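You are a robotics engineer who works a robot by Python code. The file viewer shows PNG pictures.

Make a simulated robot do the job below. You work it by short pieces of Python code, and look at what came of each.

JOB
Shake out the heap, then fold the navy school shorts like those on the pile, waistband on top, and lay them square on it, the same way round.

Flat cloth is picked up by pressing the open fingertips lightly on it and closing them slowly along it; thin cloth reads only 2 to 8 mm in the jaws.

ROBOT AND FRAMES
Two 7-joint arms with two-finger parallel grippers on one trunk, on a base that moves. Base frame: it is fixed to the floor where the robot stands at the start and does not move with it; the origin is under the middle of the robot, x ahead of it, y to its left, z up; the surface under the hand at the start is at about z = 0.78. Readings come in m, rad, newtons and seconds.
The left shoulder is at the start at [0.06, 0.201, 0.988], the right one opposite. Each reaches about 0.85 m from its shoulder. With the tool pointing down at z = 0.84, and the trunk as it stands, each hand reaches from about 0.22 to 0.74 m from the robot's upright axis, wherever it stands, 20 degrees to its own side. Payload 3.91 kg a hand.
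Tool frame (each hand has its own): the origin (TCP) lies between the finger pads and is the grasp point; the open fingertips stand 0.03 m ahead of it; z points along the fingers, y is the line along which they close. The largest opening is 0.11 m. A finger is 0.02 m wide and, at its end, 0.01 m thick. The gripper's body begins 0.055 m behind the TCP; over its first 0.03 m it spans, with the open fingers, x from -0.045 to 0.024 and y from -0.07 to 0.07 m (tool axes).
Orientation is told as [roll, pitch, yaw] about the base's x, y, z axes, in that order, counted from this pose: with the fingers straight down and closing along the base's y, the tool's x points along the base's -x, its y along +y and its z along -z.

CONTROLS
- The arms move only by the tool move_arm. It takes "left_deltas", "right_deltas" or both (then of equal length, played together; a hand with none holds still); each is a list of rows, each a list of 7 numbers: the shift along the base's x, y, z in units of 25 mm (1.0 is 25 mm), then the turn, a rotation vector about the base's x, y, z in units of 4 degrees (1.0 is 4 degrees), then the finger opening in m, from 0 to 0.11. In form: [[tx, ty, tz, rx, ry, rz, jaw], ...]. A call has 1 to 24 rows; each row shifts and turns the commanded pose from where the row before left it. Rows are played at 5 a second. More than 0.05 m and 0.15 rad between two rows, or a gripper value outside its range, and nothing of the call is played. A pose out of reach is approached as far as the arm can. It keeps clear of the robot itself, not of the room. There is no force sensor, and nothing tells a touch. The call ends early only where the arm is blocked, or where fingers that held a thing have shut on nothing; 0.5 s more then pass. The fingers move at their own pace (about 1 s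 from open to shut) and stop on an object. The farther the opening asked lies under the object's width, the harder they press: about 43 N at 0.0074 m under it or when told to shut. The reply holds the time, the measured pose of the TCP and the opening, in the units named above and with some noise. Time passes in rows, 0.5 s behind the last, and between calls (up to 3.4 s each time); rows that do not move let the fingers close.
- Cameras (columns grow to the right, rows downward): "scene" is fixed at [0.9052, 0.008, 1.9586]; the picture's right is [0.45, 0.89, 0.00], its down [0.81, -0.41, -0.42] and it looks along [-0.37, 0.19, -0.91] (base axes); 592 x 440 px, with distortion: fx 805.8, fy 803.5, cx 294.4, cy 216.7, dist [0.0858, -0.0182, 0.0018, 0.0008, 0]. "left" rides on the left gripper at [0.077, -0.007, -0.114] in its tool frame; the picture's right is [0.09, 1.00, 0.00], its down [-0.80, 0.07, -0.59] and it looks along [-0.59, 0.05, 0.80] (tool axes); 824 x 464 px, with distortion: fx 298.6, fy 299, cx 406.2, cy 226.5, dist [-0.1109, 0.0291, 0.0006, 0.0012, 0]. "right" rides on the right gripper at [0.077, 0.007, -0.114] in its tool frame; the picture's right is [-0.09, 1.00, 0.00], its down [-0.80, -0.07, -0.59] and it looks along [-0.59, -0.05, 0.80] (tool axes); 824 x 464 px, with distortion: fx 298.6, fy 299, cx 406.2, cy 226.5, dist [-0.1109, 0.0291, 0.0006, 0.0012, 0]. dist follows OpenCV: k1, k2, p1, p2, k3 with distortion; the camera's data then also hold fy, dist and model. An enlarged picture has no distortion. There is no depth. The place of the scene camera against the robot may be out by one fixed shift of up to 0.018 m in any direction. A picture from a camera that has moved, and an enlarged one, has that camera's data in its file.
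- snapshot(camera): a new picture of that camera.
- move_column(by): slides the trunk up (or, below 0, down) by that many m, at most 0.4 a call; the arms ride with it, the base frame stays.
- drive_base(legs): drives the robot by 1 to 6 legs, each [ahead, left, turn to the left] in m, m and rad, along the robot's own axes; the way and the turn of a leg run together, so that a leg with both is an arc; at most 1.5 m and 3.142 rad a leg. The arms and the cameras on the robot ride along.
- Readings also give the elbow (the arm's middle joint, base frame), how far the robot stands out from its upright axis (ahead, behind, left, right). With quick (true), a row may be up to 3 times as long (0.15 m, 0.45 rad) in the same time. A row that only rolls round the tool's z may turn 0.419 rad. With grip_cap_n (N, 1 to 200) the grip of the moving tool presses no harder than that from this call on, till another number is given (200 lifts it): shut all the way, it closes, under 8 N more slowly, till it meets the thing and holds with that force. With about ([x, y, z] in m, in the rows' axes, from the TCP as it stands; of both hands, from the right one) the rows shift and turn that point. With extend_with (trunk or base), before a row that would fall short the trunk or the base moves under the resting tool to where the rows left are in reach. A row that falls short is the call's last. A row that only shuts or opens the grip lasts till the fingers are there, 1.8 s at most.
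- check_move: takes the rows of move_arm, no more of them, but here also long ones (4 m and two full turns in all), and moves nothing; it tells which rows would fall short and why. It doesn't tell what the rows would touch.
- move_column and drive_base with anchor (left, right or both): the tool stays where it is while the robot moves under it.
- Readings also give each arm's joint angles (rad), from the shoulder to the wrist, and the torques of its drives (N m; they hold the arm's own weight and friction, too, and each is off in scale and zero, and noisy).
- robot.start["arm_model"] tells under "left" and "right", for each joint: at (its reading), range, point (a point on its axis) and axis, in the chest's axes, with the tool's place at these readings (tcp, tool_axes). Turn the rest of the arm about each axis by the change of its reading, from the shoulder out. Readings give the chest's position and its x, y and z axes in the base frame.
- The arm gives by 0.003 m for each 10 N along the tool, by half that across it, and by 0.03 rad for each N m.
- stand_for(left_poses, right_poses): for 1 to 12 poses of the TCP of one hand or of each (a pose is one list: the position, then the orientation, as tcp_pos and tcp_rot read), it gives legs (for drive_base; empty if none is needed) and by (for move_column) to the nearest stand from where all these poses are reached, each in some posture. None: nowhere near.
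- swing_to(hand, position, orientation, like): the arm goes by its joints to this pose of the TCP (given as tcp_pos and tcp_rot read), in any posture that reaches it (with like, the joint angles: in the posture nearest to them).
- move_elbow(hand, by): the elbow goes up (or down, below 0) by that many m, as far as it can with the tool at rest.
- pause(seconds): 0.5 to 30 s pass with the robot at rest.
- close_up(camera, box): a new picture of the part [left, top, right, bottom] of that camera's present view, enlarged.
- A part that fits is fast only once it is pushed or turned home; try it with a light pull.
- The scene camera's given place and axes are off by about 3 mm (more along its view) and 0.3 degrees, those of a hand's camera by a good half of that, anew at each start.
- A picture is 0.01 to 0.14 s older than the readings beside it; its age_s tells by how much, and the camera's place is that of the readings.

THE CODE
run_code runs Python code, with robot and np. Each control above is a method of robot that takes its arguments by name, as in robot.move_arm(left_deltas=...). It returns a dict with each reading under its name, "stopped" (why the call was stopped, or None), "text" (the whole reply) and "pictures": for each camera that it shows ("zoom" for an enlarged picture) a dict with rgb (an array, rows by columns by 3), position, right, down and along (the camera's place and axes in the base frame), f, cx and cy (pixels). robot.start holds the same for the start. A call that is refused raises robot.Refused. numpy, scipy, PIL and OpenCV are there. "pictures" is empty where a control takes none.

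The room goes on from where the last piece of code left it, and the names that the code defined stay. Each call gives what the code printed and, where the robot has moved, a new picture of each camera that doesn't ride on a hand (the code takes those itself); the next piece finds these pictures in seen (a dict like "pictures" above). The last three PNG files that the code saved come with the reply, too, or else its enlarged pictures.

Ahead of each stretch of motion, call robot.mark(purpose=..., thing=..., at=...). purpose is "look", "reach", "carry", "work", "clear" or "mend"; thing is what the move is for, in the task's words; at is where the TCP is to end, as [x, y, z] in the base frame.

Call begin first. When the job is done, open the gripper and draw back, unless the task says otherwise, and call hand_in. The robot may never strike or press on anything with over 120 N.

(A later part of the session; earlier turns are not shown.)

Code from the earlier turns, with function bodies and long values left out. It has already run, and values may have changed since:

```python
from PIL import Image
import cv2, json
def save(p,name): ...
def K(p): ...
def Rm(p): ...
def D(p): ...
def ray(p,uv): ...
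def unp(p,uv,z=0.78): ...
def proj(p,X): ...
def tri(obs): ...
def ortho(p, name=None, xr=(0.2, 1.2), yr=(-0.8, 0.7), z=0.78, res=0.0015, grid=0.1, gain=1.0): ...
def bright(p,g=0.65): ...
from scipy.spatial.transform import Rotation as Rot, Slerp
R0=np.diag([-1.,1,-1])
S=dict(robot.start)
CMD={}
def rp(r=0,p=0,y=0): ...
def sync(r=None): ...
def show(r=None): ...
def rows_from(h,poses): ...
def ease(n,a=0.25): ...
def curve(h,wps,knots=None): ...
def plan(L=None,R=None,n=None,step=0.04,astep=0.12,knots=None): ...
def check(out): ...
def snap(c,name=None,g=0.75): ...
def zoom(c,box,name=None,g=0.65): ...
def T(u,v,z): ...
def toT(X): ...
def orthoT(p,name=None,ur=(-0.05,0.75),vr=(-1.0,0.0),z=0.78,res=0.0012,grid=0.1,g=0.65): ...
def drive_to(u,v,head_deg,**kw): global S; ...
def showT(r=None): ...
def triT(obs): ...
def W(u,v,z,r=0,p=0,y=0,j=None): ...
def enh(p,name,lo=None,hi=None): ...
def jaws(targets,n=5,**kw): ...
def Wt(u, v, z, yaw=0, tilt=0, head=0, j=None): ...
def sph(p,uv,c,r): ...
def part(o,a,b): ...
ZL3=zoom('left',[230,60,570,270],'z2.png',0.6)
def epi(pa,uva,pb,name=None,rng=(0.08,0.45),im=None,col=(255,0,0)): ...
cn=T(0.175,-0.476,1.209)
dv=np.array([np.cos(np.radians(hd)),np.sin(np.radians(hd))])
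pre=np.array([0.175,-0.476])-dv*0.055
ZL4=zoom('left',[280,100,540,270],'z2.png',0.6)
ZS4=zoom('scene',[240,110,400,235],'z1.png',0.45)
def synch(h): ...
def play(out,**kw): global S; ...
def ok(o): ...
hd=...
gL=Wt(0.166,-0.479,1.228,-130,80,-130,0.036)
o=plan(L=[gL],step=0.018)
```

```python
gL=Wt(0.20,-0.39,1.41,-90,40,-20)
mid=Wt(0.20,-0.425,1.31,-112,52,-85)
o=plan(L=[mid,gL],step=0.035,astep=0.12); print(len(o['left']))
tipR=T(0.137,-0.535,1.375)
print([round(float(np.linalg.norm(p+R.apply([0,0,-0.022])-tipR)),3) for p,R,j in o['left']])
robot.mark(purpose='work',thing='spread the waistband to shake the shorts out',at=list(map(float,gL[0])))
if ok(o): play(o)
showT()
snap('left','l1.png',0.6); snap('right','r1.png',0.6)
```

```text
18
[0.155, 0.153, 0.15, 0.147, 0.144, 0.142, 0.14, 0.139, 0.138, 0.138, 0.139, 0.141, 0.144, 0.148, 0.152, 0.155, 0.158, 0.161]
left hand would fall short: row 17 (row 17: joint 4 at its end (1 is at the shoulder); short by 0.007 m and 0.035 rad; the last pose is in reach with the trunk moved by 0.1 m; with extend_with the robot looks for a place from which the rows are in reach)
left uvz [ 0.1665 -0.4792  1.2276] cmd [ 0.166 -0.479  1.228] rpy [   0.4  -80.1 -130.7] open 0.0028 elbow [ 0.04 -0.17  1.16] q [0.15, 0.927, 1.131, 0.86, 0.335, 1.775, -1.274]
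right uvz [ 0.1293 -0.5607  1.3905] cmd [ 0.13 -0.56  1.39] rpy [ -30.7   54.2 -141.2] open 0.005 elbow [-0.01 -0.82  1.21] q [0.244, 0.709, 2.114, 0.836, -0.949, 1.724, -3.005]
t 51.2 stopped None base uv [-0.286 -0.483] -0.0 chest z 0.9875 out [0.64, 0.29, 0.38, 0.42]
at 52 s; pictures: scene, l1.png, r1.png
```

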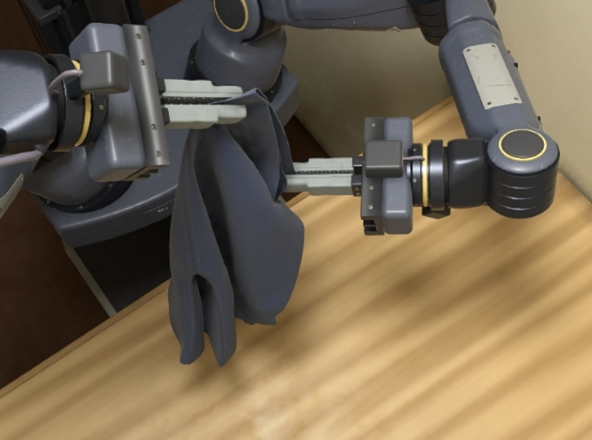

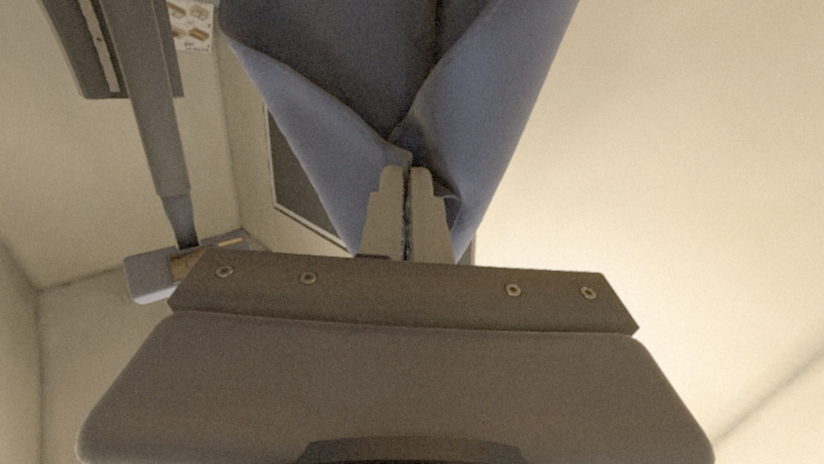

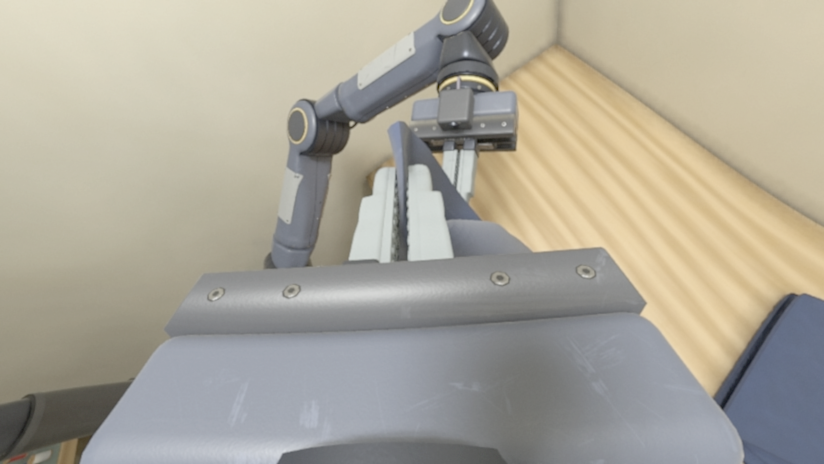

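```python
p=zoom('left',[150,0,240,60]); Image.fromarray(bright(p,0.7)[::-1,::-1]).save('z1.png')
gL=Wt(0.20,-0.39,1.41,-90,55,-15)
mid=Wt(0.19,-0.425,1.31,-112,58,-75)
o=plan(L=[mid,gL],step=0.035,astep=0.12); print(len(o['left']))
print([round(float(np.linalg.norm(p+R.apply([0,0,-0.022])-tipR)),3) for p,R,j in o['left']])
robot.mark(purpose='work',thing='spread the waistband to shake the shorts out',at=list(map(float,gL[0])))
if ok(o): play(o)
showT()
snap('left','l1.png',0.6); snap('right','r1.png',0.6)
```

```text
20
[0.155, 0.154, 0.151, 0.149, 0.145, 0.142, 0.139, 0.137, 0.135, 0.133, 0.133, 0.134, 0.136, 0.139, 0.143, 0.148, 0.153, 0.157, 0.161, 0.163]
every row is in reach
left uvz [ 0.1965 -0.3949  1.4097] cmd [ 0.2  -0.39  1.41] rpy [ 53.8 -12.4 -97.3] open 0.0028 elbow [-0.13 -0.21  1.3 ] q [-0.363, 0.319, 0.717, 0.759, -0.913, 1.482, -1.004]
right uvz [ 0.1315 -0.5579  1.3911] cmd [ 0.13 -0.56  1.39] rpy [ -31.3   55.1 -142. ] open 0.005 elbow [-0.01 -0.82  1.21] q [0.248, 0.717, 2.115, 0.848, -0.955, 1.702, -3.005]
t 56.7 stopped None base uv [-0.286 -0.483] -0.0 chest z 0.9875 out [0.52, 0.29, 0.35, 0.42]
at 57 s; pictures: scene, z1.png, l1.png, r1.png
```

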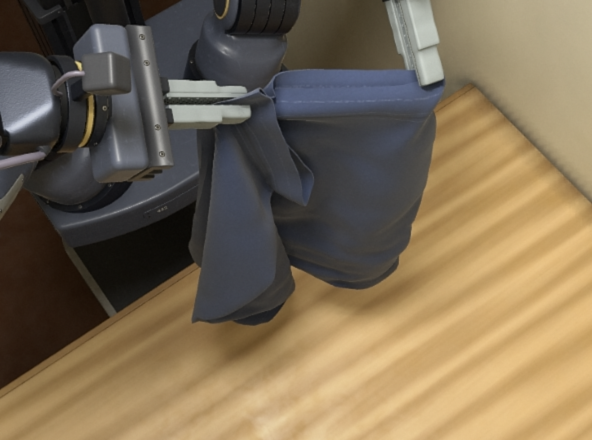

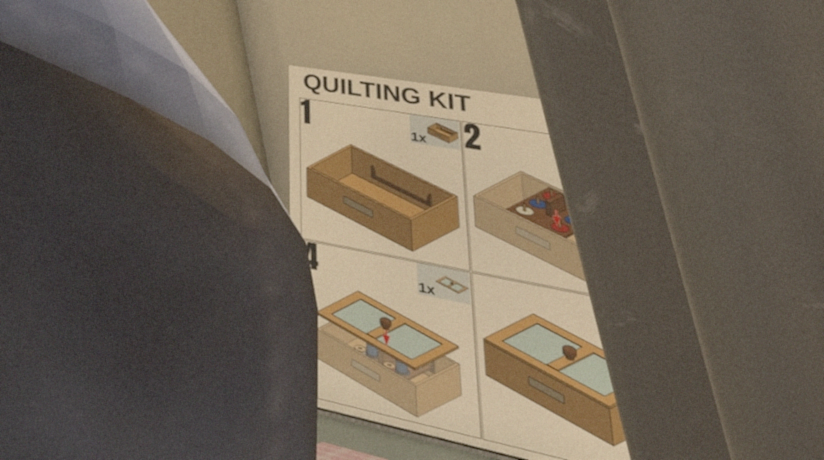

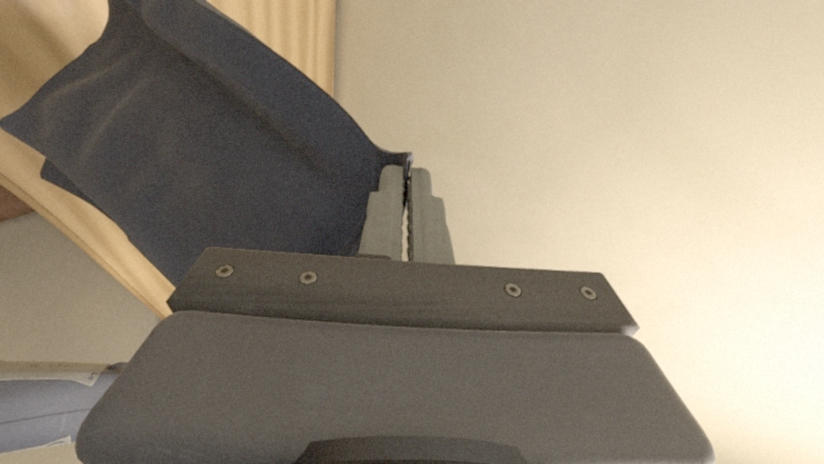

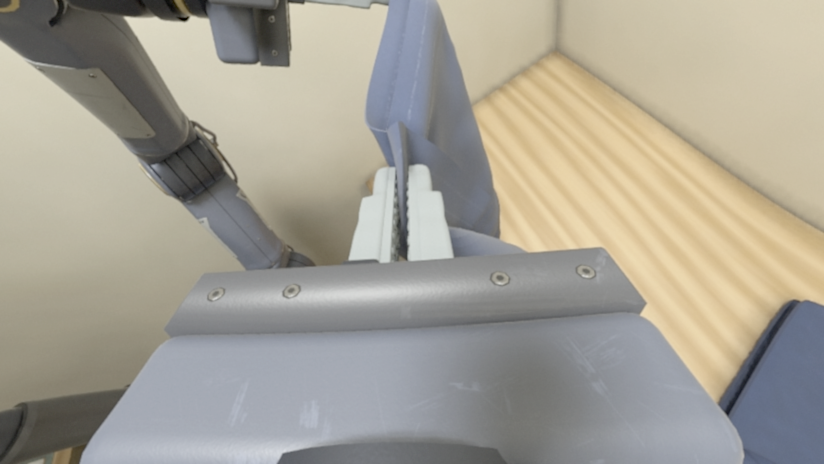

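```python
gR=Wt(0.19,-0.68,1.08,90,78,90,0.05)
w0=Wt(0.128,-0.568,1.395,235,60,75,0.04)
w1=Wt(0.12,-0.65,1.37,205,62,75,0.05)
w2=Wt(0.15,-0.70,1.24,150,70,82,0.05)
o=plan(R=[w1,w2,gR],step=0.04,astep=0.14); print(len(o['right']))
p0,Rr0,_=CMD['right']
o['right']=[(p0,Rr0,0.025),(p0,Rr0,0.05),(p0,Rr0,0.05)]+[(p,R,0.05) for p,R,j in o['right']]
robot.mark(purpose='reach',thing='other waistband corner of the navy shorts',at=list(map(float,gR[0])))
if ok(o): play(o)
showT()
snap('left','l1.png',0.6); PR7=snap('right','r1.png',0.6)
```

```text
25
every row is in reach
left uvz [ 0.1998 -0.3914  1.4093] cmd [ 0.2  -0.39  1.41] rpy [ 54.1 -12.  -96.3] open 0.0028 elbow [-0.13 -0.21  1.3 ] q [-0.363, 0.321, 0.71, 0.757, -0.929, 1.48, -1.0]
right uvz [ 0.1883 -0.68    1.0806] cmd [ 0.19 -0.68  1.08] rpy [ -0.8 -78.   90.7] open 0.0499 elbow [-0.09 -0.99  1.04] q [1.115, 1.105, 1.696, 1.496, -0.188, 1.279, -1.203]
t 65.0 stopped None base uv [-0.286 -0.483] -0.0 chest z 0.9868 out [0.53, 0.29, 0.35, 0.57]
at 65 s; pictures: scene, l1.png, r1.png
```

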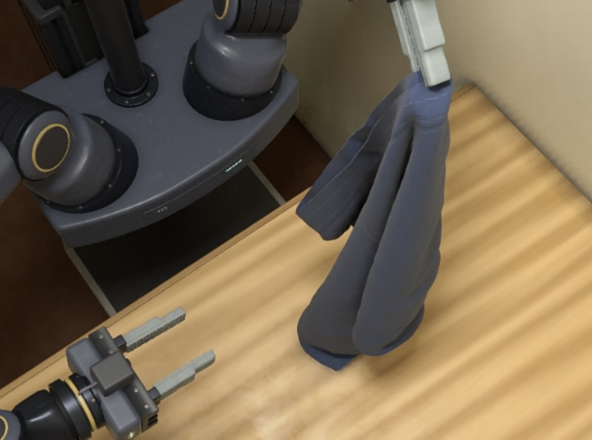

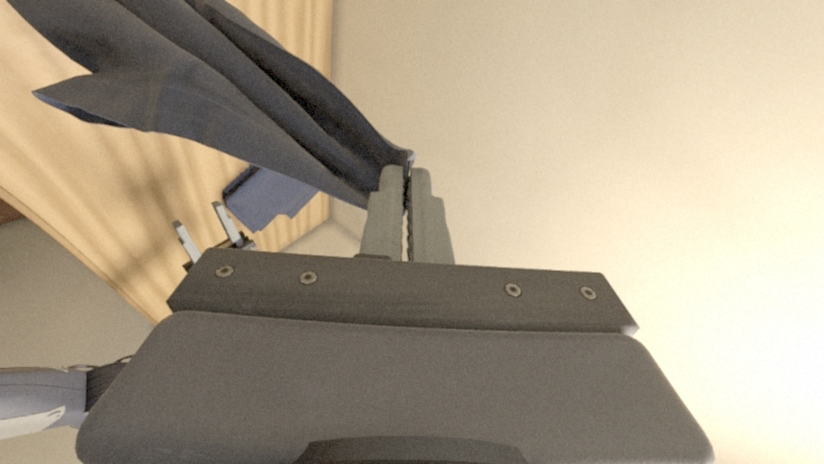

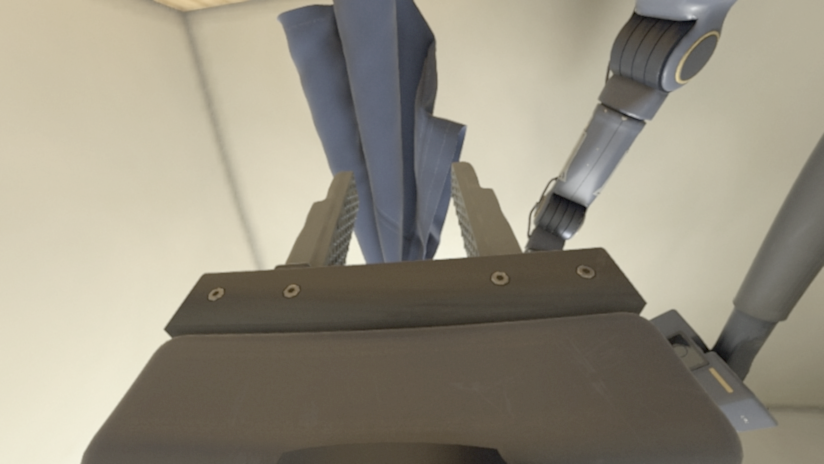

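```python
ZR8=zoom('right',[360,80,540,200],'z1.png',0.55)
ZL8=zoom('left',[0,20,220,160],'z2.png',0.55)
ZS8=zoom('scene',[275,140,415,260],'z3.png',0.45)
```

```text
at 67 s; pictures: z1.png, z2.png, z3.png
```

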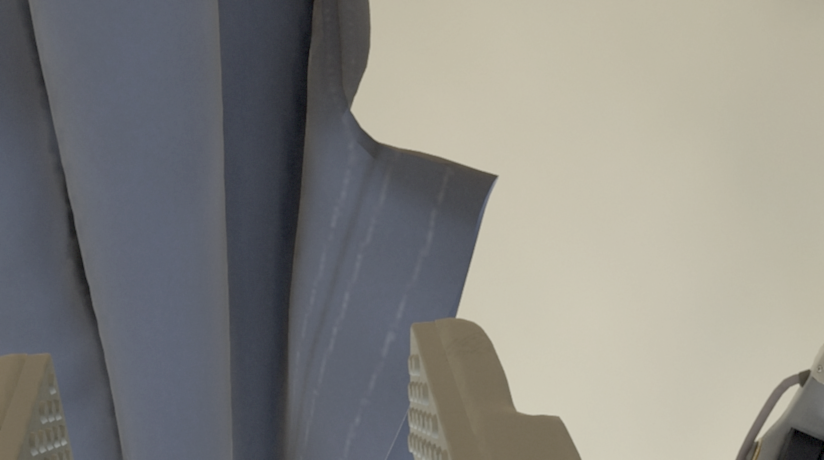

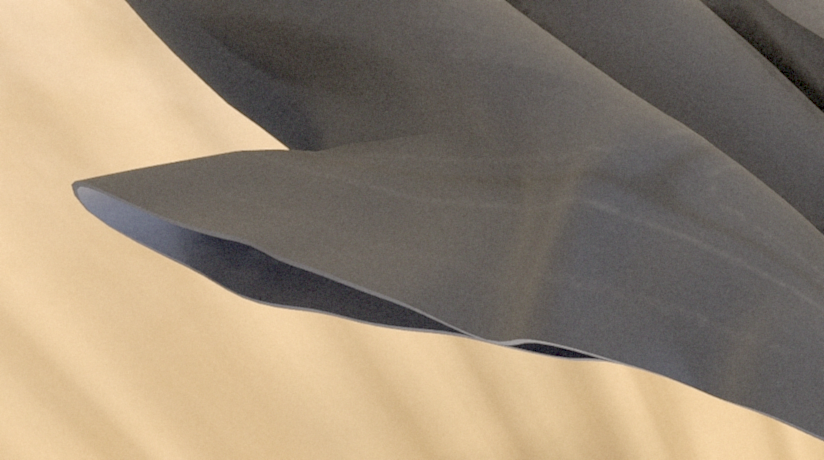

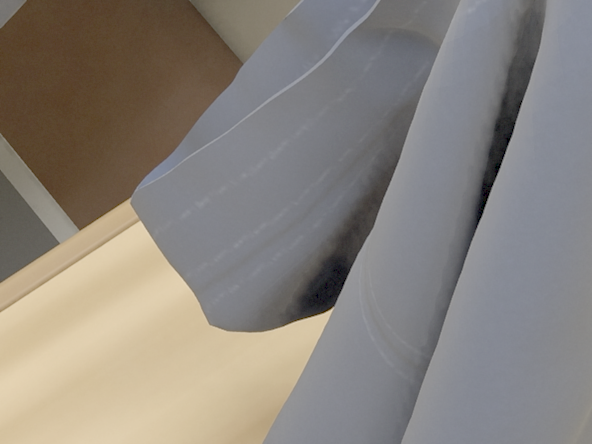

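```python
print('corner',triT([(ZR8,(497,177)),(ZL8,(74,185)),(ZS8,(132,200))]))
print('corner hands',triT([(ZR8,(497,177)),(ZL8,(74,185))]))
print('seam',triT([(ZR8,(378,143)),(ZL8,(243,151)),(ZS8,(198,300))]))
print('seam2',triT([(ZR8,(378,143)),(ZS8,(198,300))]))
print('mid stitch',triT([(ZR8,(452,163)),(ZS8,(150,235))]))
im=epi(ZR8,(460,310),ZS8,'z1.png',rng=(0.25,0.5))
im=epi(ZR8,(460,310),ZL8,'z2.png',rng=(0.25,0.5))
print(toT(np.array(ZR8['position'])+ray(ZR8,(460,310))[0]*np.array([[0.36],[0.38],[0.40]])))
```

```text
corner (array([ 0.1129, -0.4453,  1.0638]), [[-2.8, -14.9], [33.3, 21.2], [4.9, -17.5]])
corner hands (array([ 0.1104, -0.4375,  1.0692]), [[-0.0, 0.1], [-0.0, 0.0]])
seam (array([ 0.1495, -0.446 ,  1.0504]), [[-2.0, -16.0], [32.8, 16.5], [1.7, -19.8]])
seam2 (array([ 0.1527, -0.4519,  1.0537]), [[-10.2, -2.4], [-6.3, -7.4]])
mid stitch (array([ 0.1287, -0.4529,  1.0618]), [[-4.9, -1.2], [-3.3, -3.4]])
[[ 0.12604162 -0.46029205  1.1060612 ]
 [ 0.12293182 -0.44100473  1.11034238]
 [ 0.11982202 -0.42171742  1.11462356]]
at 67 s; pictures: z1.png, z2.png
```

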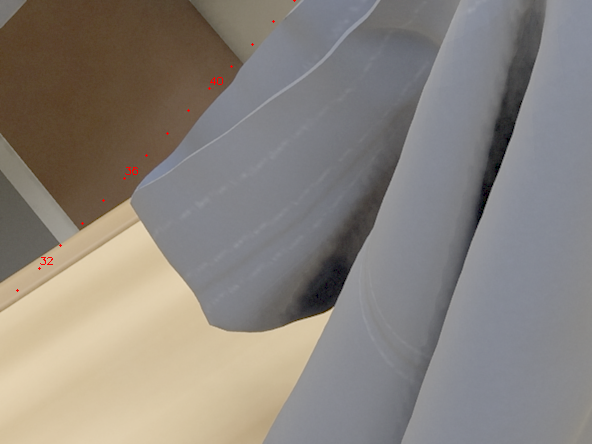

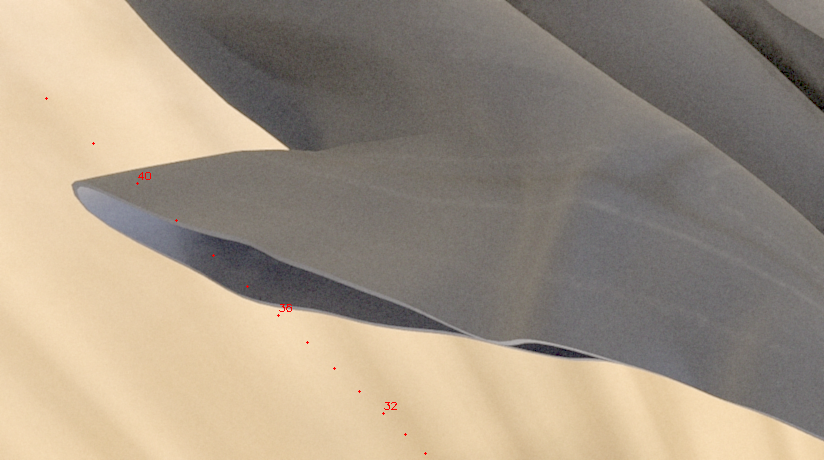

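```python
def dirv(hd,tl): 
    return np.array([np.cos(np.radians(hd))*np.sin(np.radians(tl)),np.sin(np.radians(hd))*np.sin(np.radians(tl)),-np.cos(np.radians(tl))])
hd,tl=22,70
cg=np.array([0.112+0.005,-0.443,1.067+0.017])
pre=cg-0.058*dirv(hd,tl); print(pre)
gR=Wt(*pre,hd,tl,hd,0.045)
o=plan(R=[Wt(0.10,-0.56,1.10,50,74,50,0.045),gR],step=0.035); print(len(o['right']))
robot.mark(purpose='reach',thing='other waistband corner of the navy shorts',at=list(map(float,gR[0])))
if ok(o): play(o)
showT()
ZR9=zoom('right',[280,90,540,260],'z1.png',0.55)
ZL9=zoom('left',[0,20,220,160],'z2.png',0.55)
ZS9=zoom('scene',[235,130,415,265],'z3.png',0.45)
```

```text
[ 0.06646647 -0.46341687  1.10383717]
13
every row is in reach
left uvz [ 0.2    -0.3902  1.409 ] cmd [ 0.2  -0.39  1.41] rpy [ 54.1 -12.  -96.3] open 0.0028 elbow [-0.13 -0.21  1.3 ] q [-0.36, 0.321, 0.71, 0.761, -0.927, 1.477, -1.0]
right uvz [ 0.0647 -0.4628  1.1043] cmd [ 0.0665 -0.4634  1.1038] rpy [ -0.2 -70.2  22.2] open 0.0471 elbow [-0.24 -0.79  1.31] q [0.733, -0.042, 1.782, 2.314, -1.705, 0.691, 1.854]
t 71.5 stopped None base uv [-0.286 -0.483] -0.0 chest z 0.9875 out [0.52, 0.29, 0.35, 0.38]
at 72 s; pictures: scene, z1.png, z2.png, z3.png
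```

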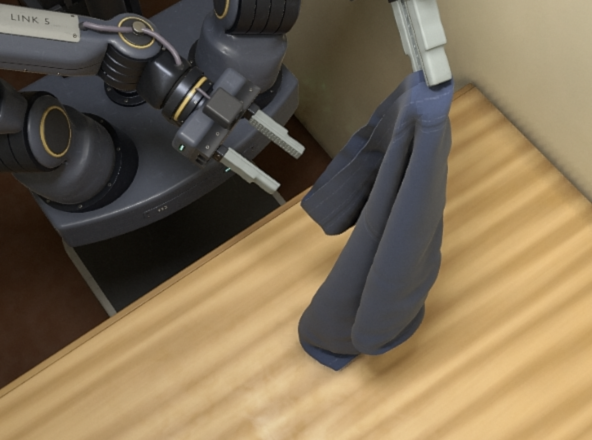

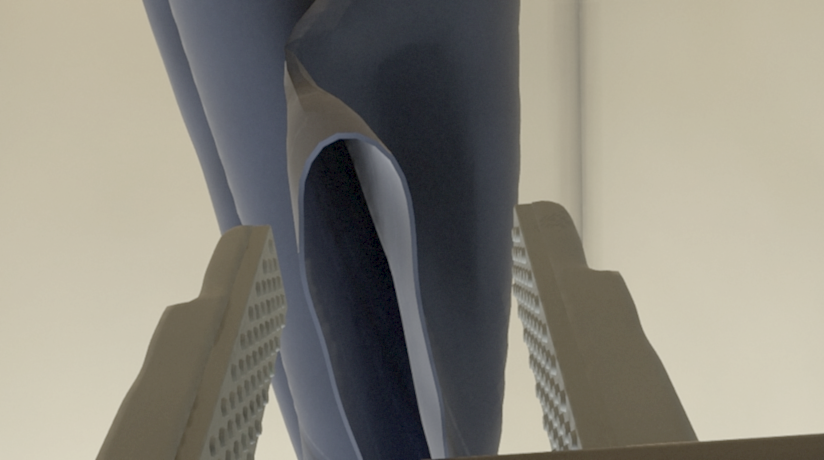

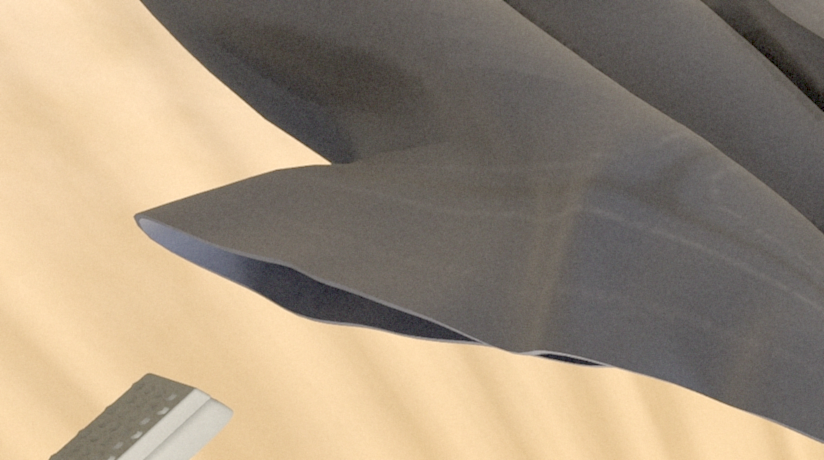

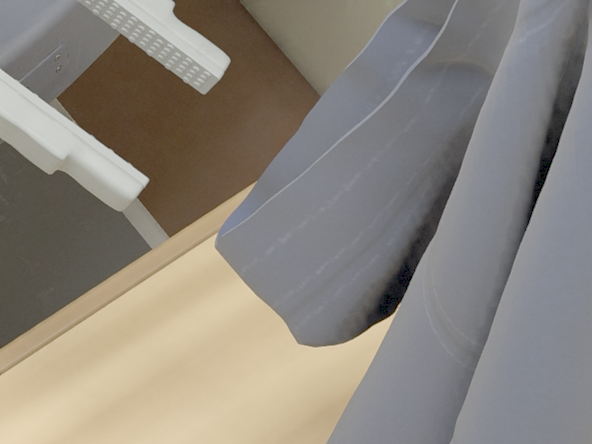

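```python
c,e=triT([(ZR9,(348,136)),(ZS9,(216,245))]); print(c,e)
print(triT([(ZR9,(348,136)),(ZL9,(135,216))]))
up=np.array([np.cos(np.radians(hd))*np.cos(np.radians(tl)),np.sin(np.radians(hd))*np.cos(np.radians(tl)),np.sin(np.radians(tl))])
cg=c+0.016*up+0.0*dirv(hd,tl)+np.array([0,0.002,0]); print(cg)
gR=Wt(*cg,hd-4,tl,hd-4,0.047)
o=plan(R=[gR],step=0.018)
robot.mark(purpose='reach',thing='other waistband corner of the navy shorts',at=list(map(float,gR[0])))
if ok(o) and play(o):
    zoom('right',[280,90,540,260],'z1.png',0.55)
    jaws({'right':0.0},n=4)
showT()
zoom('right',[280,90,540,260],'z2.png',0.55)
zoom('scene',[235,130,415,265],'z3.png',0.45)
```

```text
[ 0.1277 -0.4548  1.0665] [[-20.2, -6.1], [7.6, -11.0]]
(array([ 0.1169, -0.4498,  1.0671]), [[13.5, -6.8], [15.9, 12.8]])
[ 0.13277385 -0.45075003  1.08153508]
every row is in reach
left uvz [ 0.2001 -0.3897  1.409 ] cmd [ 0.2  -0.39  1.41] rpy [ 54.1 -12.1 -96.3] open 0.0028 elbow [-0.13 -0.21  1.3 ] q [-0.361, 0.323, 0.71, 0.759, -0.927, 1.478, -1.0]
right uvz [ 0.1315 -0.4502  1.0821] cmd [ 0.1328 -0.4508  1.0815] rpy [  0.  -70.1  17.9] open 0.0031 elbow [-0.26 -0.66  1.32] q [1.286, -0.421, 2.014, 2.203, -2.04, 0.361, 2.321]
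t 77.0 stopped None base uv [-0.286 -0.483] -0.0 chest z 0.9872 out [0.52, 0.29, 0.35, 0.29]
at 77 s; pictures: scene, z1.png, z2.png, z3.png
```

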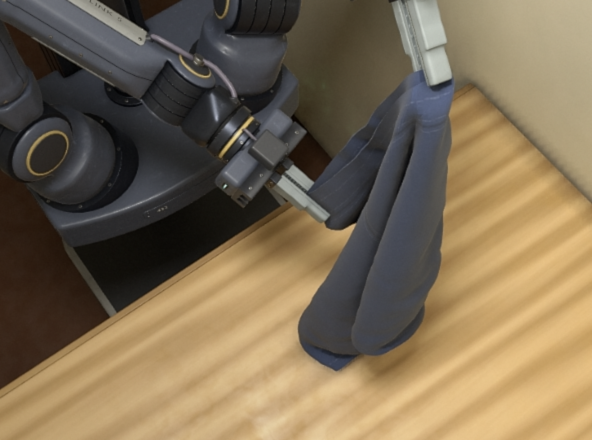

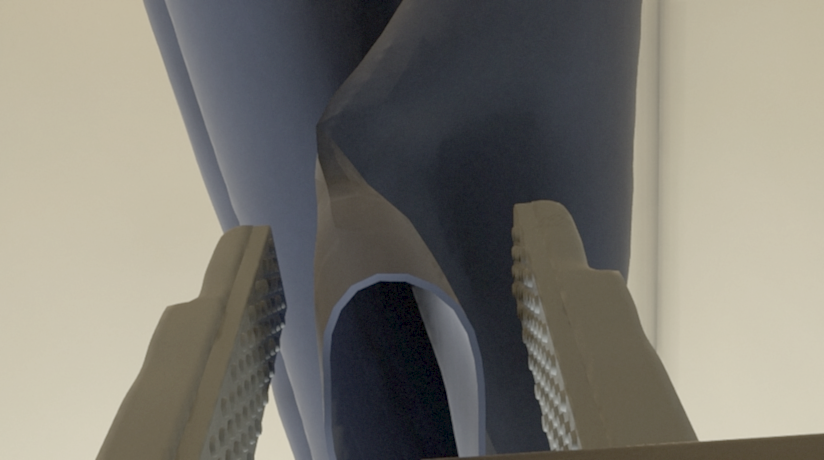

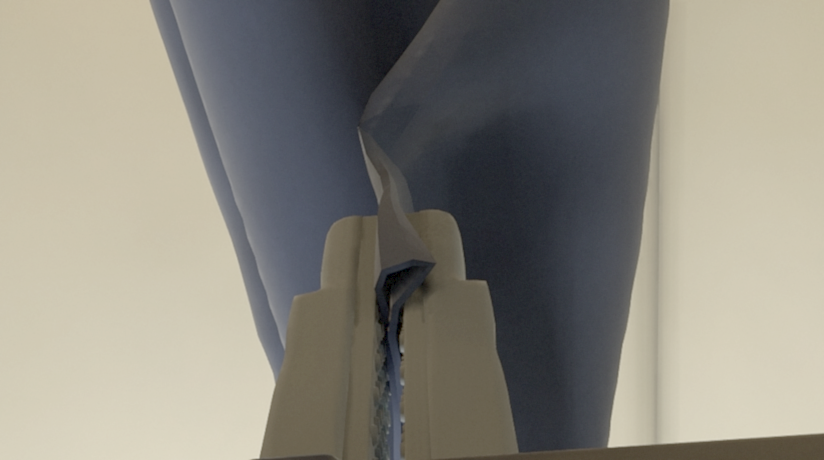

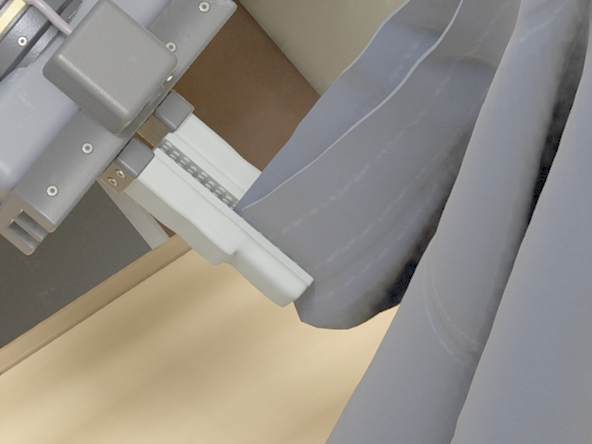

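```python
def pinch(p,R,d=0.018): return np.array(p)+R.apply([0,0,-d])
def spacing(o): return [round(float(np.linalg.norm(pinch(*a[:2])-pinch(*b[:2]))),3) for a,b in zip(o['left'],o['right'])]
vc=-0.46
gL=Wt(0.26,vc+0.166,1.385,-90,68,0); gR=Wt(0.26,vc-0.166,1.385,90,68,0)
o=plan(L=[Wt(0.225,-0.34,1.40,-90,60,-8),gL],R=[Wt(0.20,-0.56,1.18,58,69,10),gR],knots=[0,0.42,1],step=0.03,astep=0.12)
print(len(o['left']),spacing(o)); ok(o)
```

```text
20 [0.332, 0.328, 0.324, 0.319, 0.315, 0.312, 0.31, 0.308, 0.306, 0.305, 0.305, 0.307, 0.309, 0.312, 0.316, 0.32, 0.324, 0.328, 0.33, 0.332]
every row is in reach
at 78 s; pictures: scene
```

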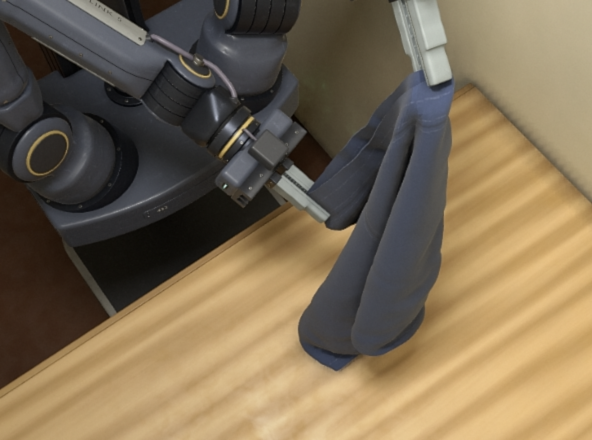

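```python
robot.mark(purpose='work',thing='spread the waistband to shake the shorts out',at=list(map(float,gR[0])))
play(o); showT()
snap('left','l1.png',0.6); snap('right','r1.png',0.6)
zoom('scene',[150,0,592,400],'z1.png',0.5)
```

```text
left uvz [ 0.2601 -0.2939  1.3848] cmd [ 0.26  -0.294  1.385] rpy [ 67.9   0.1 -90.2] open 0.0028 elbow [-0.17 -0.17  1.3 ] q [-0.068, 0.173, 0.607, 1.07, -0.958, 1.038, -1.094]
right uvz [ 0.2591 -0.6261  1.3852] cmd [ 0.26  -0.626  1.385] rpy [-68.1   0.   90.1] open 0.0031 elbow [-0.19 -0.57  1.3 ] q [1.717, -0.712, 1.25, 1.061, -2.447, -0.946, 1.321]
t 82.6 stopped None base uv [-0.286 -0.483] -0.0 chest z 0.987 out [0.58, 0.29, 0.39, 0.29]
at 83 s; pictures: scene, l1.png, r1.png, z1.png
```

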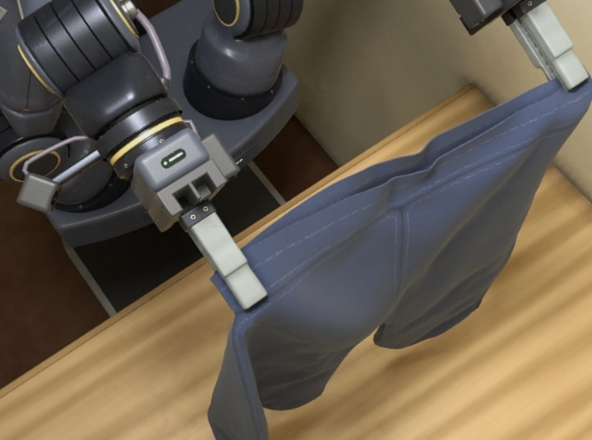

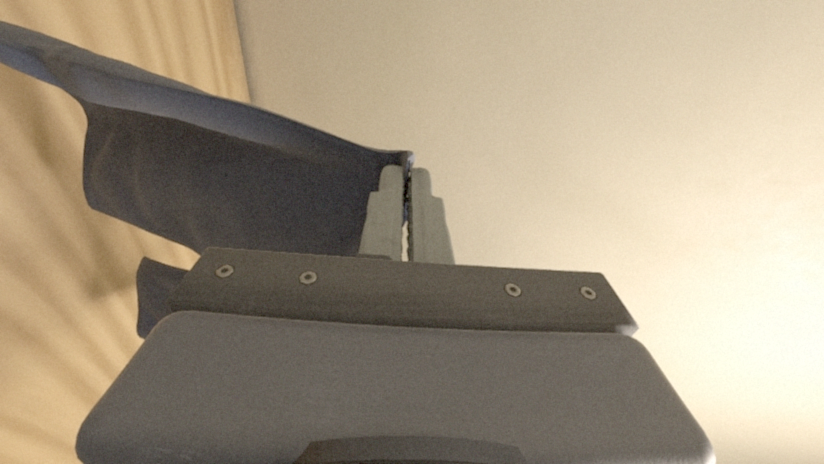

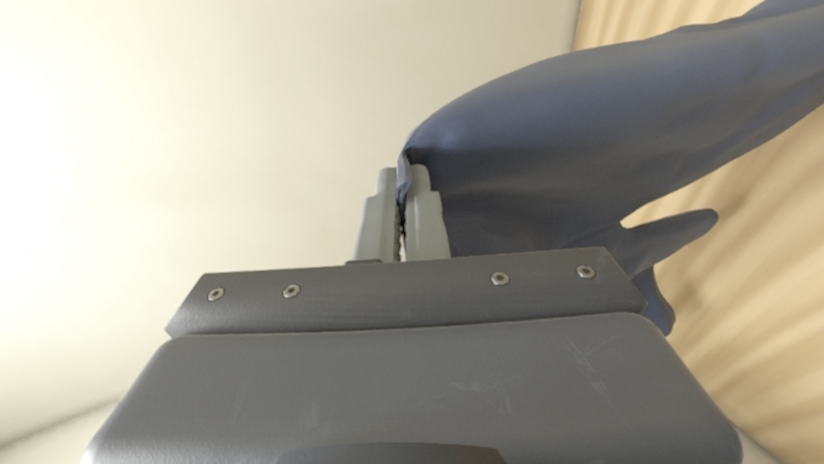

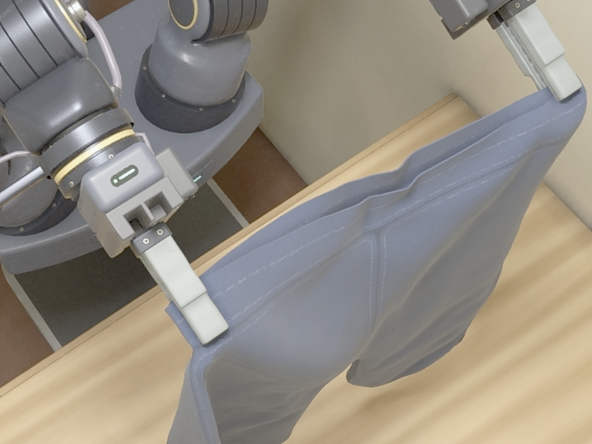

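```python
AM=robot.start['arm_model']
def fk(h,q,chest=None):
    m=AM[h]; R=np.eye(3); t=np.zeros(3); pts=[]; axs=[]
    for i in range(7):
        p=np.array(m['point'][i]); a=np.array(m['axis'][i]); a=a/np.linalg.norm(a)
        pts.append(R@p+t); axs.append(R@a)
        Ri=Rot.from_rotvec(a*(q[i]-m['at'][i])).as_matrix()
        t=t+R@(p-Ri@p); R=R@Ri
    tcp=R@np.array(m['tcp'])+t; Rt=R@np.array(m['tool_axes']).T
    cp,cR=chest or (np.array(S['chest position']),np.array(S['chest axes']).T)
    return cR@tcp+cp,cR@Rt,np.array(pts)@cR.T+cp,np.array(axs)@cR.T
for h in ('left','right'):
    a=fk(h,S[h+'_joint angles']); print(h,a[0]-S[h+'_tcp_pos'],a[2][3]-S[h+'_elbow'])
def ikstep(h,q,p,R,chest=None,it=60):
    q=np.array(q,float); rg=np.array(AM[h]['range']); Rt=R.as_matrix()@R0
    for _ in range(it):
        t,Rc,pts,axs=fk(h,q,chest); e=np.r_[p-t,0.3*Rot.from_matrix(Rt@Rc.T).as_rotvec()]
        if np.linalg.norm(e)<2e-4: break
        J=np.r_[np.cross(axs,t-pts).T,0.3*axs.T]
        dq=J.T@np.linalg.solve(J@J.T+4e-4*np.eye(6),e)
        at=((q<=rg[:,0]+1e-6)&(dq<0))|((q>=rg[:,1]-1e-6)&(dq>0))
        if at.any():
            J[:,at]=0; dq=J.T@np.linalg.solve(J@J.T+4e-4*np.eye(6),e)
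        q=np.clip(q+np.clip(dq,-0.2,0.2),rg[:,0],rg[:,1])
    return q,np.linalg.norm(e)
def lay_path(u0,z0,u1,z1):
    Lw=[Wt(u0,vc+0.168,z0,-90,78,0),Wt((u0+u1)/2,vc+0.168,(z0+z1)/2,-90,55,0),Wt(u1,vc+0.168,z1,-90,22,0)]
    Rw=[Wt(u0,vc-0.168,z0,90,78,0),Wt((u0+u1)/2,vc-0.168,(z0+z1)/2,90,55,0),Wt(u1,vc-0.168,z1,90,22,0)]
    return plan(L=Lw,R=Rw)
o=lay_path(0.48,1.33,0.07,0.82); ok(o)
for h in o:
    q=S[h+'_joint angles']
    for k,(p,R,j) in enumerate(o[h]):
        q,e=ikstep(h,q,p,R)
        if k%4==0 or k==len(o[h])-1: print(h,k,toT(p).round(2),q.round(2),round(e,4),toT(fk(h,q)[2][3]).round(2))
zoom('left',[0,0,440,350],'z1.png',0.5)
zoom('right',[384,0,824,350],'z2.png',0.5)
```

```text
left [-0.00186211 -0.00062982  0.00093713] [ 0.00021107 -0.00028903  0.0003689 ]
right [-0.00175894 -0.00070402  0.00082751] [ 0.00017491  0.00030196 -0.0004029 ]
right hand would fall short: row 5, 6, 7, 8, 9, 10 (row 5: joint 1 at its end (1 is at the shoulder); short by 0.04 m and 0.017 rad; another posture of the arm reaches the last pose; with extend_with the robot looks for a place from which the rows are in reach)
left 0 [ 0.28 -0.29  1.38] [-0.08  0.22  0.6   1.03 -0.98  1.03 -1.09] 0.0 [-0.15 -0.17  1.3 ]
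left 4 [ 0.37 -0.29  1.38] [-0.13  0.49  0.58  0.73 -1.08  0.96 -1.19] 0.0001 [-0.07 -0.2   1.27]
left 8 [ 0.47 -0.29  1.34] [-0.2   0.82  0.59  0.3  -1.1   0.85 -1.37] 0.0001 [ 0.02 -0.25  1.22]
left 12 [ 0.45 -0.29  1.28] [-0.05  0.66  0.53  0.76 -1.13  0.73 -1.1 ] 0.0 [-0.02 -0.2   1.24]
left 16 [ 0.36 -0.29  1.17] [ 0.06  0.37  0.44  1.43 -1.2   0.59 -0.74] 0.0 [-0.11 -0.16  1.28]
left 20 [ 0.27 -0.29  1.06] [ 0.09  0.2   0.37  1.89 -1.32  0.49 -0.46] 0.0001 [-0.16 -0.16  1.3 ]
left 24 [ 0.19 -0.29  0.96] [ 0.11  0.18  0.35  2.16 -1.33  0.47 -0.36] 0.0001 [-0.17 -0.16  1.3 ]
left 28 [ 0.12 -0.29  0.88] [ 0.12  0.26  0.3   2.35 -1.49  0.45 -0.16] 0.0002 [-0.14 -0.16  1.29]
left 32 [ 0.08 -0.29  0.83] [ 0.14  0.37  0.26  2.44 -1.69  0.45  0.06] 0.0001 [-0.11 -0.16  1.28]
left 33 [ 0.07 -0.29  0.82] [ 0.14  0.39  0.26  2.45 -1.73  0.46  0.1 ] 0.0001 [-0.1  -0.16  1.27]
right 0 [ 0.28 -0.63  1.38] [ 1.79 -0.72  1.3   1.01 -2.43 -0.94  1.33] 0.0 [-0.18 -0.57  1.3 ]
right 4 [ 0.37 -0.63  1.38] [ 2.2  -0.8   1.53  0.71 -2.31 -0.9   1.38] 0.0001 [-0.08 -0.58  1.28]
right 8 [ 0.47 -0.63  1.34] [ 2.25 -0.97  1.46  0.83 -2.1  -0.64  1.18] 0.106 [-0.05 -0.55  1.24]
right 12 [ 0.45 -0.63  1.28] [ 2.25 -1.    1.48  0.91 -2.   -0.67  1.14] 0.0266 [-0.05 -0.54  1.23]
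right 16 [ 0.36 -0.63  1.17] [ 2.   -0.88  1.58  1.41 -2.04 -0.55  0.94] 0.0 [-0.12 -0.53  1.27]
right 20 [ 0.27 -0.63  1.06] [ 1.76 -0.79  1.59  1.87 -2.   -0.39  0.76] 0.0 [-0.18 -0.54  1.29]
right 24 [ 0.19 -0.63  0.96] [ 1.71 -0.78  1.65  2.14 -1.99 -0.36  0.71] 0.0001 [-0.19 -0.54  1.29]
right 28 [ 0.12 -0.63  0.88] [ 1.82 -0.73  1.87  2.33 -1.87 -0.25  0.58] 0.0001 [-0.17 -0.56  1.3 ]
right 32 [ 0.08 -0.63  0.83] [ 2.04 -0.68  2.16  2.42 -1.48 -0.11  0.19] 0.0002 [-0.13 -0.59  1.3 ]
right 33 [ 0.07 -0.63  0.82] [ 2.02 -0.73  2.14  2.43 -1.4  -0.16  0.12] 0.0002 [-0.13 -0.58  1.29]
at 85 s; pictures: scene, z1.png, z2.png
```

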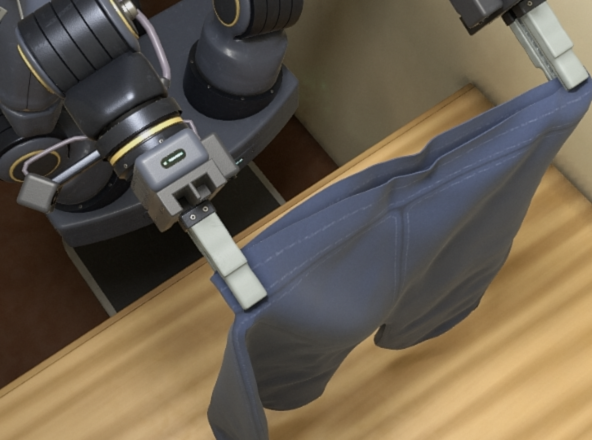

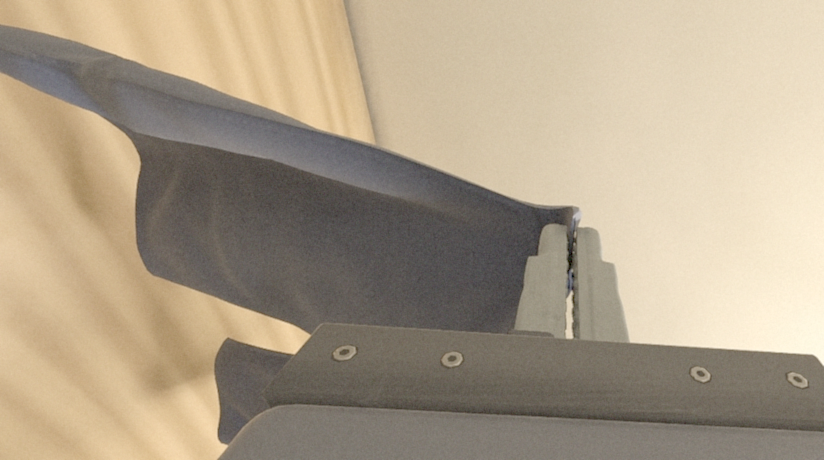

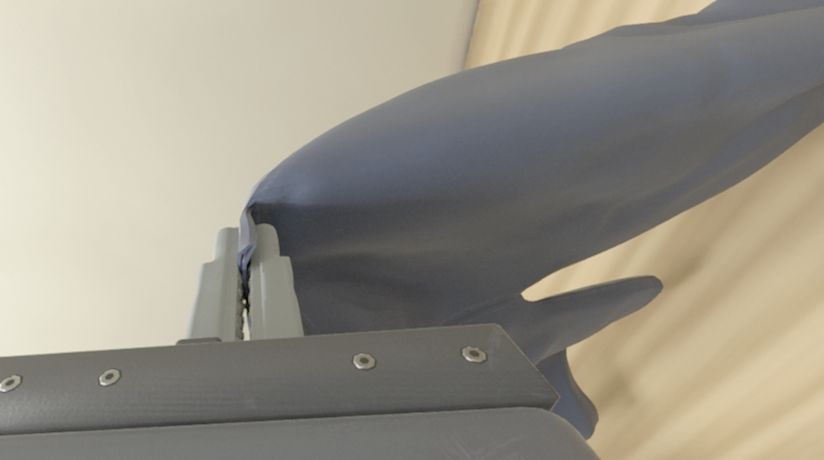

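```python
def both(seq,half=0.168):
    o={'left':[],'right':[]}
    for (u,v,z,tl) in seq:
        a=Wt(u,v+half,z,-90,tl,0,0.0); b=Wt(u,v-half,z,90,tl,0,0.0)
        o['left'].append(a); o['right'].append(b)
    return o
hi=(0.225,vc,1.44,72); lo=(0.285,vc,1.34,62); end=(0.24,vc,1.385,66)
o=both([hi,hi,lo,lo,hi,hi,lo,lo,hi,hi,lo,lo,end])
robot.mark(purpose='work',thing='shake out the navy shorts',at=list(map(float,o['right'][-1][0])))
t0=S['t']
if ok(o): play(o,quick=True)
showT()
seq=[]
for k in range(12):
    r=robot.snapshot(camera='scene'); seq.append((r.get('t'),r['pictures']['scene']))
    if k==0: print(r['text'][:200])
print([s[0] for s in seq],[s[1]['age_s'] for s in seq])
ims=[cv2.resize(bright(s[1],0.6),(296,220)) for s in seq]
Image.fromarray(np.vstack([np.hstack(ims[i*4:i*4+4]) for i in range(3)])).save('m.png')
```

```text
every row is in reach
left uvz [ 0.2398 -0.2923  1.3849] cmd [ 0.24  -0.292  1.385] rpy [ 65.9  -0.  -90.3] open 0.0028 elbow [-0.18 -0.17  1.3 ] q [-0.054, 0.134, 0.625, 1.087, -0.92, 1.089, -1.107]
right uvz [ 0.238  -0.6288  1.3855] cmd [ 0.24  -0.628  1.385] rpy [-66.  -0.  90.] open 0.0031 elbow [-0.21 -0.56  1.3 ] q [1.665, -0.719, 1.175, 1.082, -2.433, -1.014, 1.309]
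t 87.7 stopped None base uv [-0.287 -0.482] -0.0 chest z 0.9873 out [0.56, 0.29, 0.39, 0.29]
taken
[None, None, None, None, None, None, None, None, None, None, None, None] [0.079, 0.063, 0.056, 0.05, 0.11, 0.103, 0.097, 0.091, 0.084, 0.088, 0.072, 0.065]
at 88 s; pictures: scene, m.png
```

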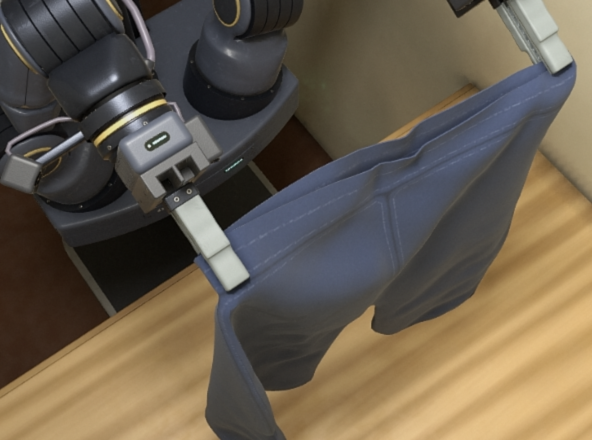

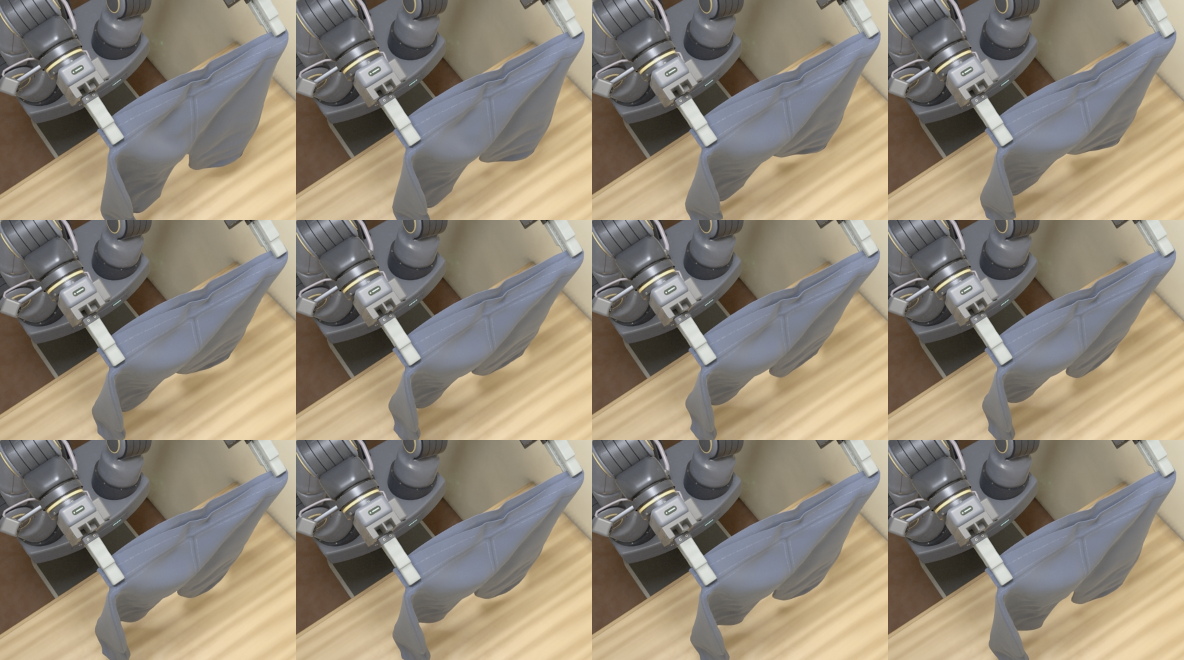

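```python
def simchain(path,L=0.48,N=16,drag=1.0,mu=0.5,tau=0.08,T_extra=0.8,rec=0.1,kb=0.02):
    # path: rows (u,z) of the pinch, 0.2 s each, first = start
    path=np.array(path,float); dt=0.002; l=L/N
    x=np.c_[np.full(N+1,path[0,0]),path[0,1]-l*np.arange(N+1)]; v=np.zeros_like(x)
    f1=path[0].copy(); f2=path[0].copy(); out=[]; Tt=0.2*(len(path)-1)+T_extra; ts=0.2*np.arange(len(path))
    w=np.ones(N+1); w[0]=0
    for k in range(int(Tt/dt)):
        t=k*dt; a=np.array([np.interp(t-0.1,ts,path[:,0]),np.interp(t-0.1,ts,path[:,1])])
        f1+=(a-f1)*dt/tau; f2+=(f1-f2)*dt/tau
        tg=np.gradient(x,axis=0); tg/=np.linalg.norm(tg,axis=1,keepdims=True); n=np.c_[-tg[:,1],tg[:,0]]
        vn=(v*n).sum(1); acc=np.array([0,-9.81])-drag*(1.5*np.abs(vn)*vn)[:,None]*n-0.3*drag*v
        c=x[:-2]-2*x[1:-1]+x[2:]; EI=9.81*0.035**3/l**4
        acc[:-2]-=EI*c; acc[1:-1]+=2*EI*c; acc[2:]-=EI*c
        v+=acc*dt; xp=x+v*dt; xp[0]=f2
        for it in range(8):
            for s in (0,1):
                i=np.arange(s,N,2); d=xp[i+1]-xp[i]; dl=np.linalg.norm(d,axis=1,keepdims=True); cr=d*(1-l/dl)/(w[i]+w[i+1])[:,None]
                xp[i]+=cr*w[i,None]; xp[i+1]-=cr*w[i+1,None]
        pen=np.clip(0.782-xp[:,1],0,None); xp[:,1]+=pen; du=xp[:,0]-x[:,0]; xp[:,0]-=np.sign(du)*np.minimum(np.abs(du),mu*pen)
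        xp[:,0]=np.minimum(xp[:,0],0.72)
        v=(xp-x)/dt; x=xp
        if k%int(rec/dt)==0: out.append(x.copy())
    return out
def draw(outs,name):
    ims=[]
    for out in outs:
        im=np.full((330,400,3),255,np.uint8); f=lambda p:(int((p[0]+0.1)*470),int((1.46-p[1])*470))
        cv2.line(im,f((0,0.78)),f((0.72,0.78)),(0,0,0),1); cv2.line(im,f((0.72,0.78)),f((0.72,1.4)),(0,0,0),1)
        for i,x in enumerate(out):
            c=cv2.applyColorMap(np.uint8([[255*i/len(out)]]),cv2.COLORMAP_JET)[0,0].tolist()
            cv2.polylines(im,[np.array([f(p) for p in x])],False,c,1)
        ims.append(im)
    while len(ims)%3: ims.append(ims[-1]*0+255)
    Image.fromarray(np.vstack([np.hstack(ims[i:i+3]) for i in range(0,len(ims),3)])).save(name)
tail=[(0.27,0.99),(0.22,0.93),(0.18,0.89),(0.145,0.855),(0.115,0.825),(0.09,0.805),(0.075,0.797)]
pA=[(0.267,1.373),(0.21,1.365),(0.16,1.36),(0.24,1.36),(0.34,1.355),(0.42,1.33),(0.42,1.25),(0.38,1.15),(0.325,1.06)]+tail
pB=[(0.267,1.373),(0.22,1.365),(0.17,1.36),(0.14,1.36),(0.22,1.36),(0.33,1.35),(0.42,1.31),(0.41,1.21),(0.36,1.11),(0.31,1.04)]+tail
outs=[]
for p in (pA,pB):
    for dr in (0.1,1.0,2.5):
        out=simchain(p,drag=dr); outs.append(out)
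        tip=np.array([x[-1] for x in out]); i=np.argmax(tip[:,1]<0.786)
        print(dr,'max',tip[:,0].max().round(3),'touch',tip[i].round(3),i,'final',tip[-1].round(3))
draw(outs,'m.png')
```

```text
0.1 max 0.69 touch [0.66  0.782] 17 final [0.526 0.782]
1.0 max 0.528 touch [0.528 0.782] 15 final [0.434 0.782]
2.5 max 0.421 touch [0.42  0.782] 15 final [0.374 0.782]
0.1 max 0.69 touch [0.684 0.782] 18 final [0.517 0.782]
1.0 max 0.485 touch [0.465 0.782] 16 final [0.434 0.782]
2.5 max 0.381 touch [0.367 0.782] 16 final [0.314 0.782]
at 88 s; pictures: m.png
```

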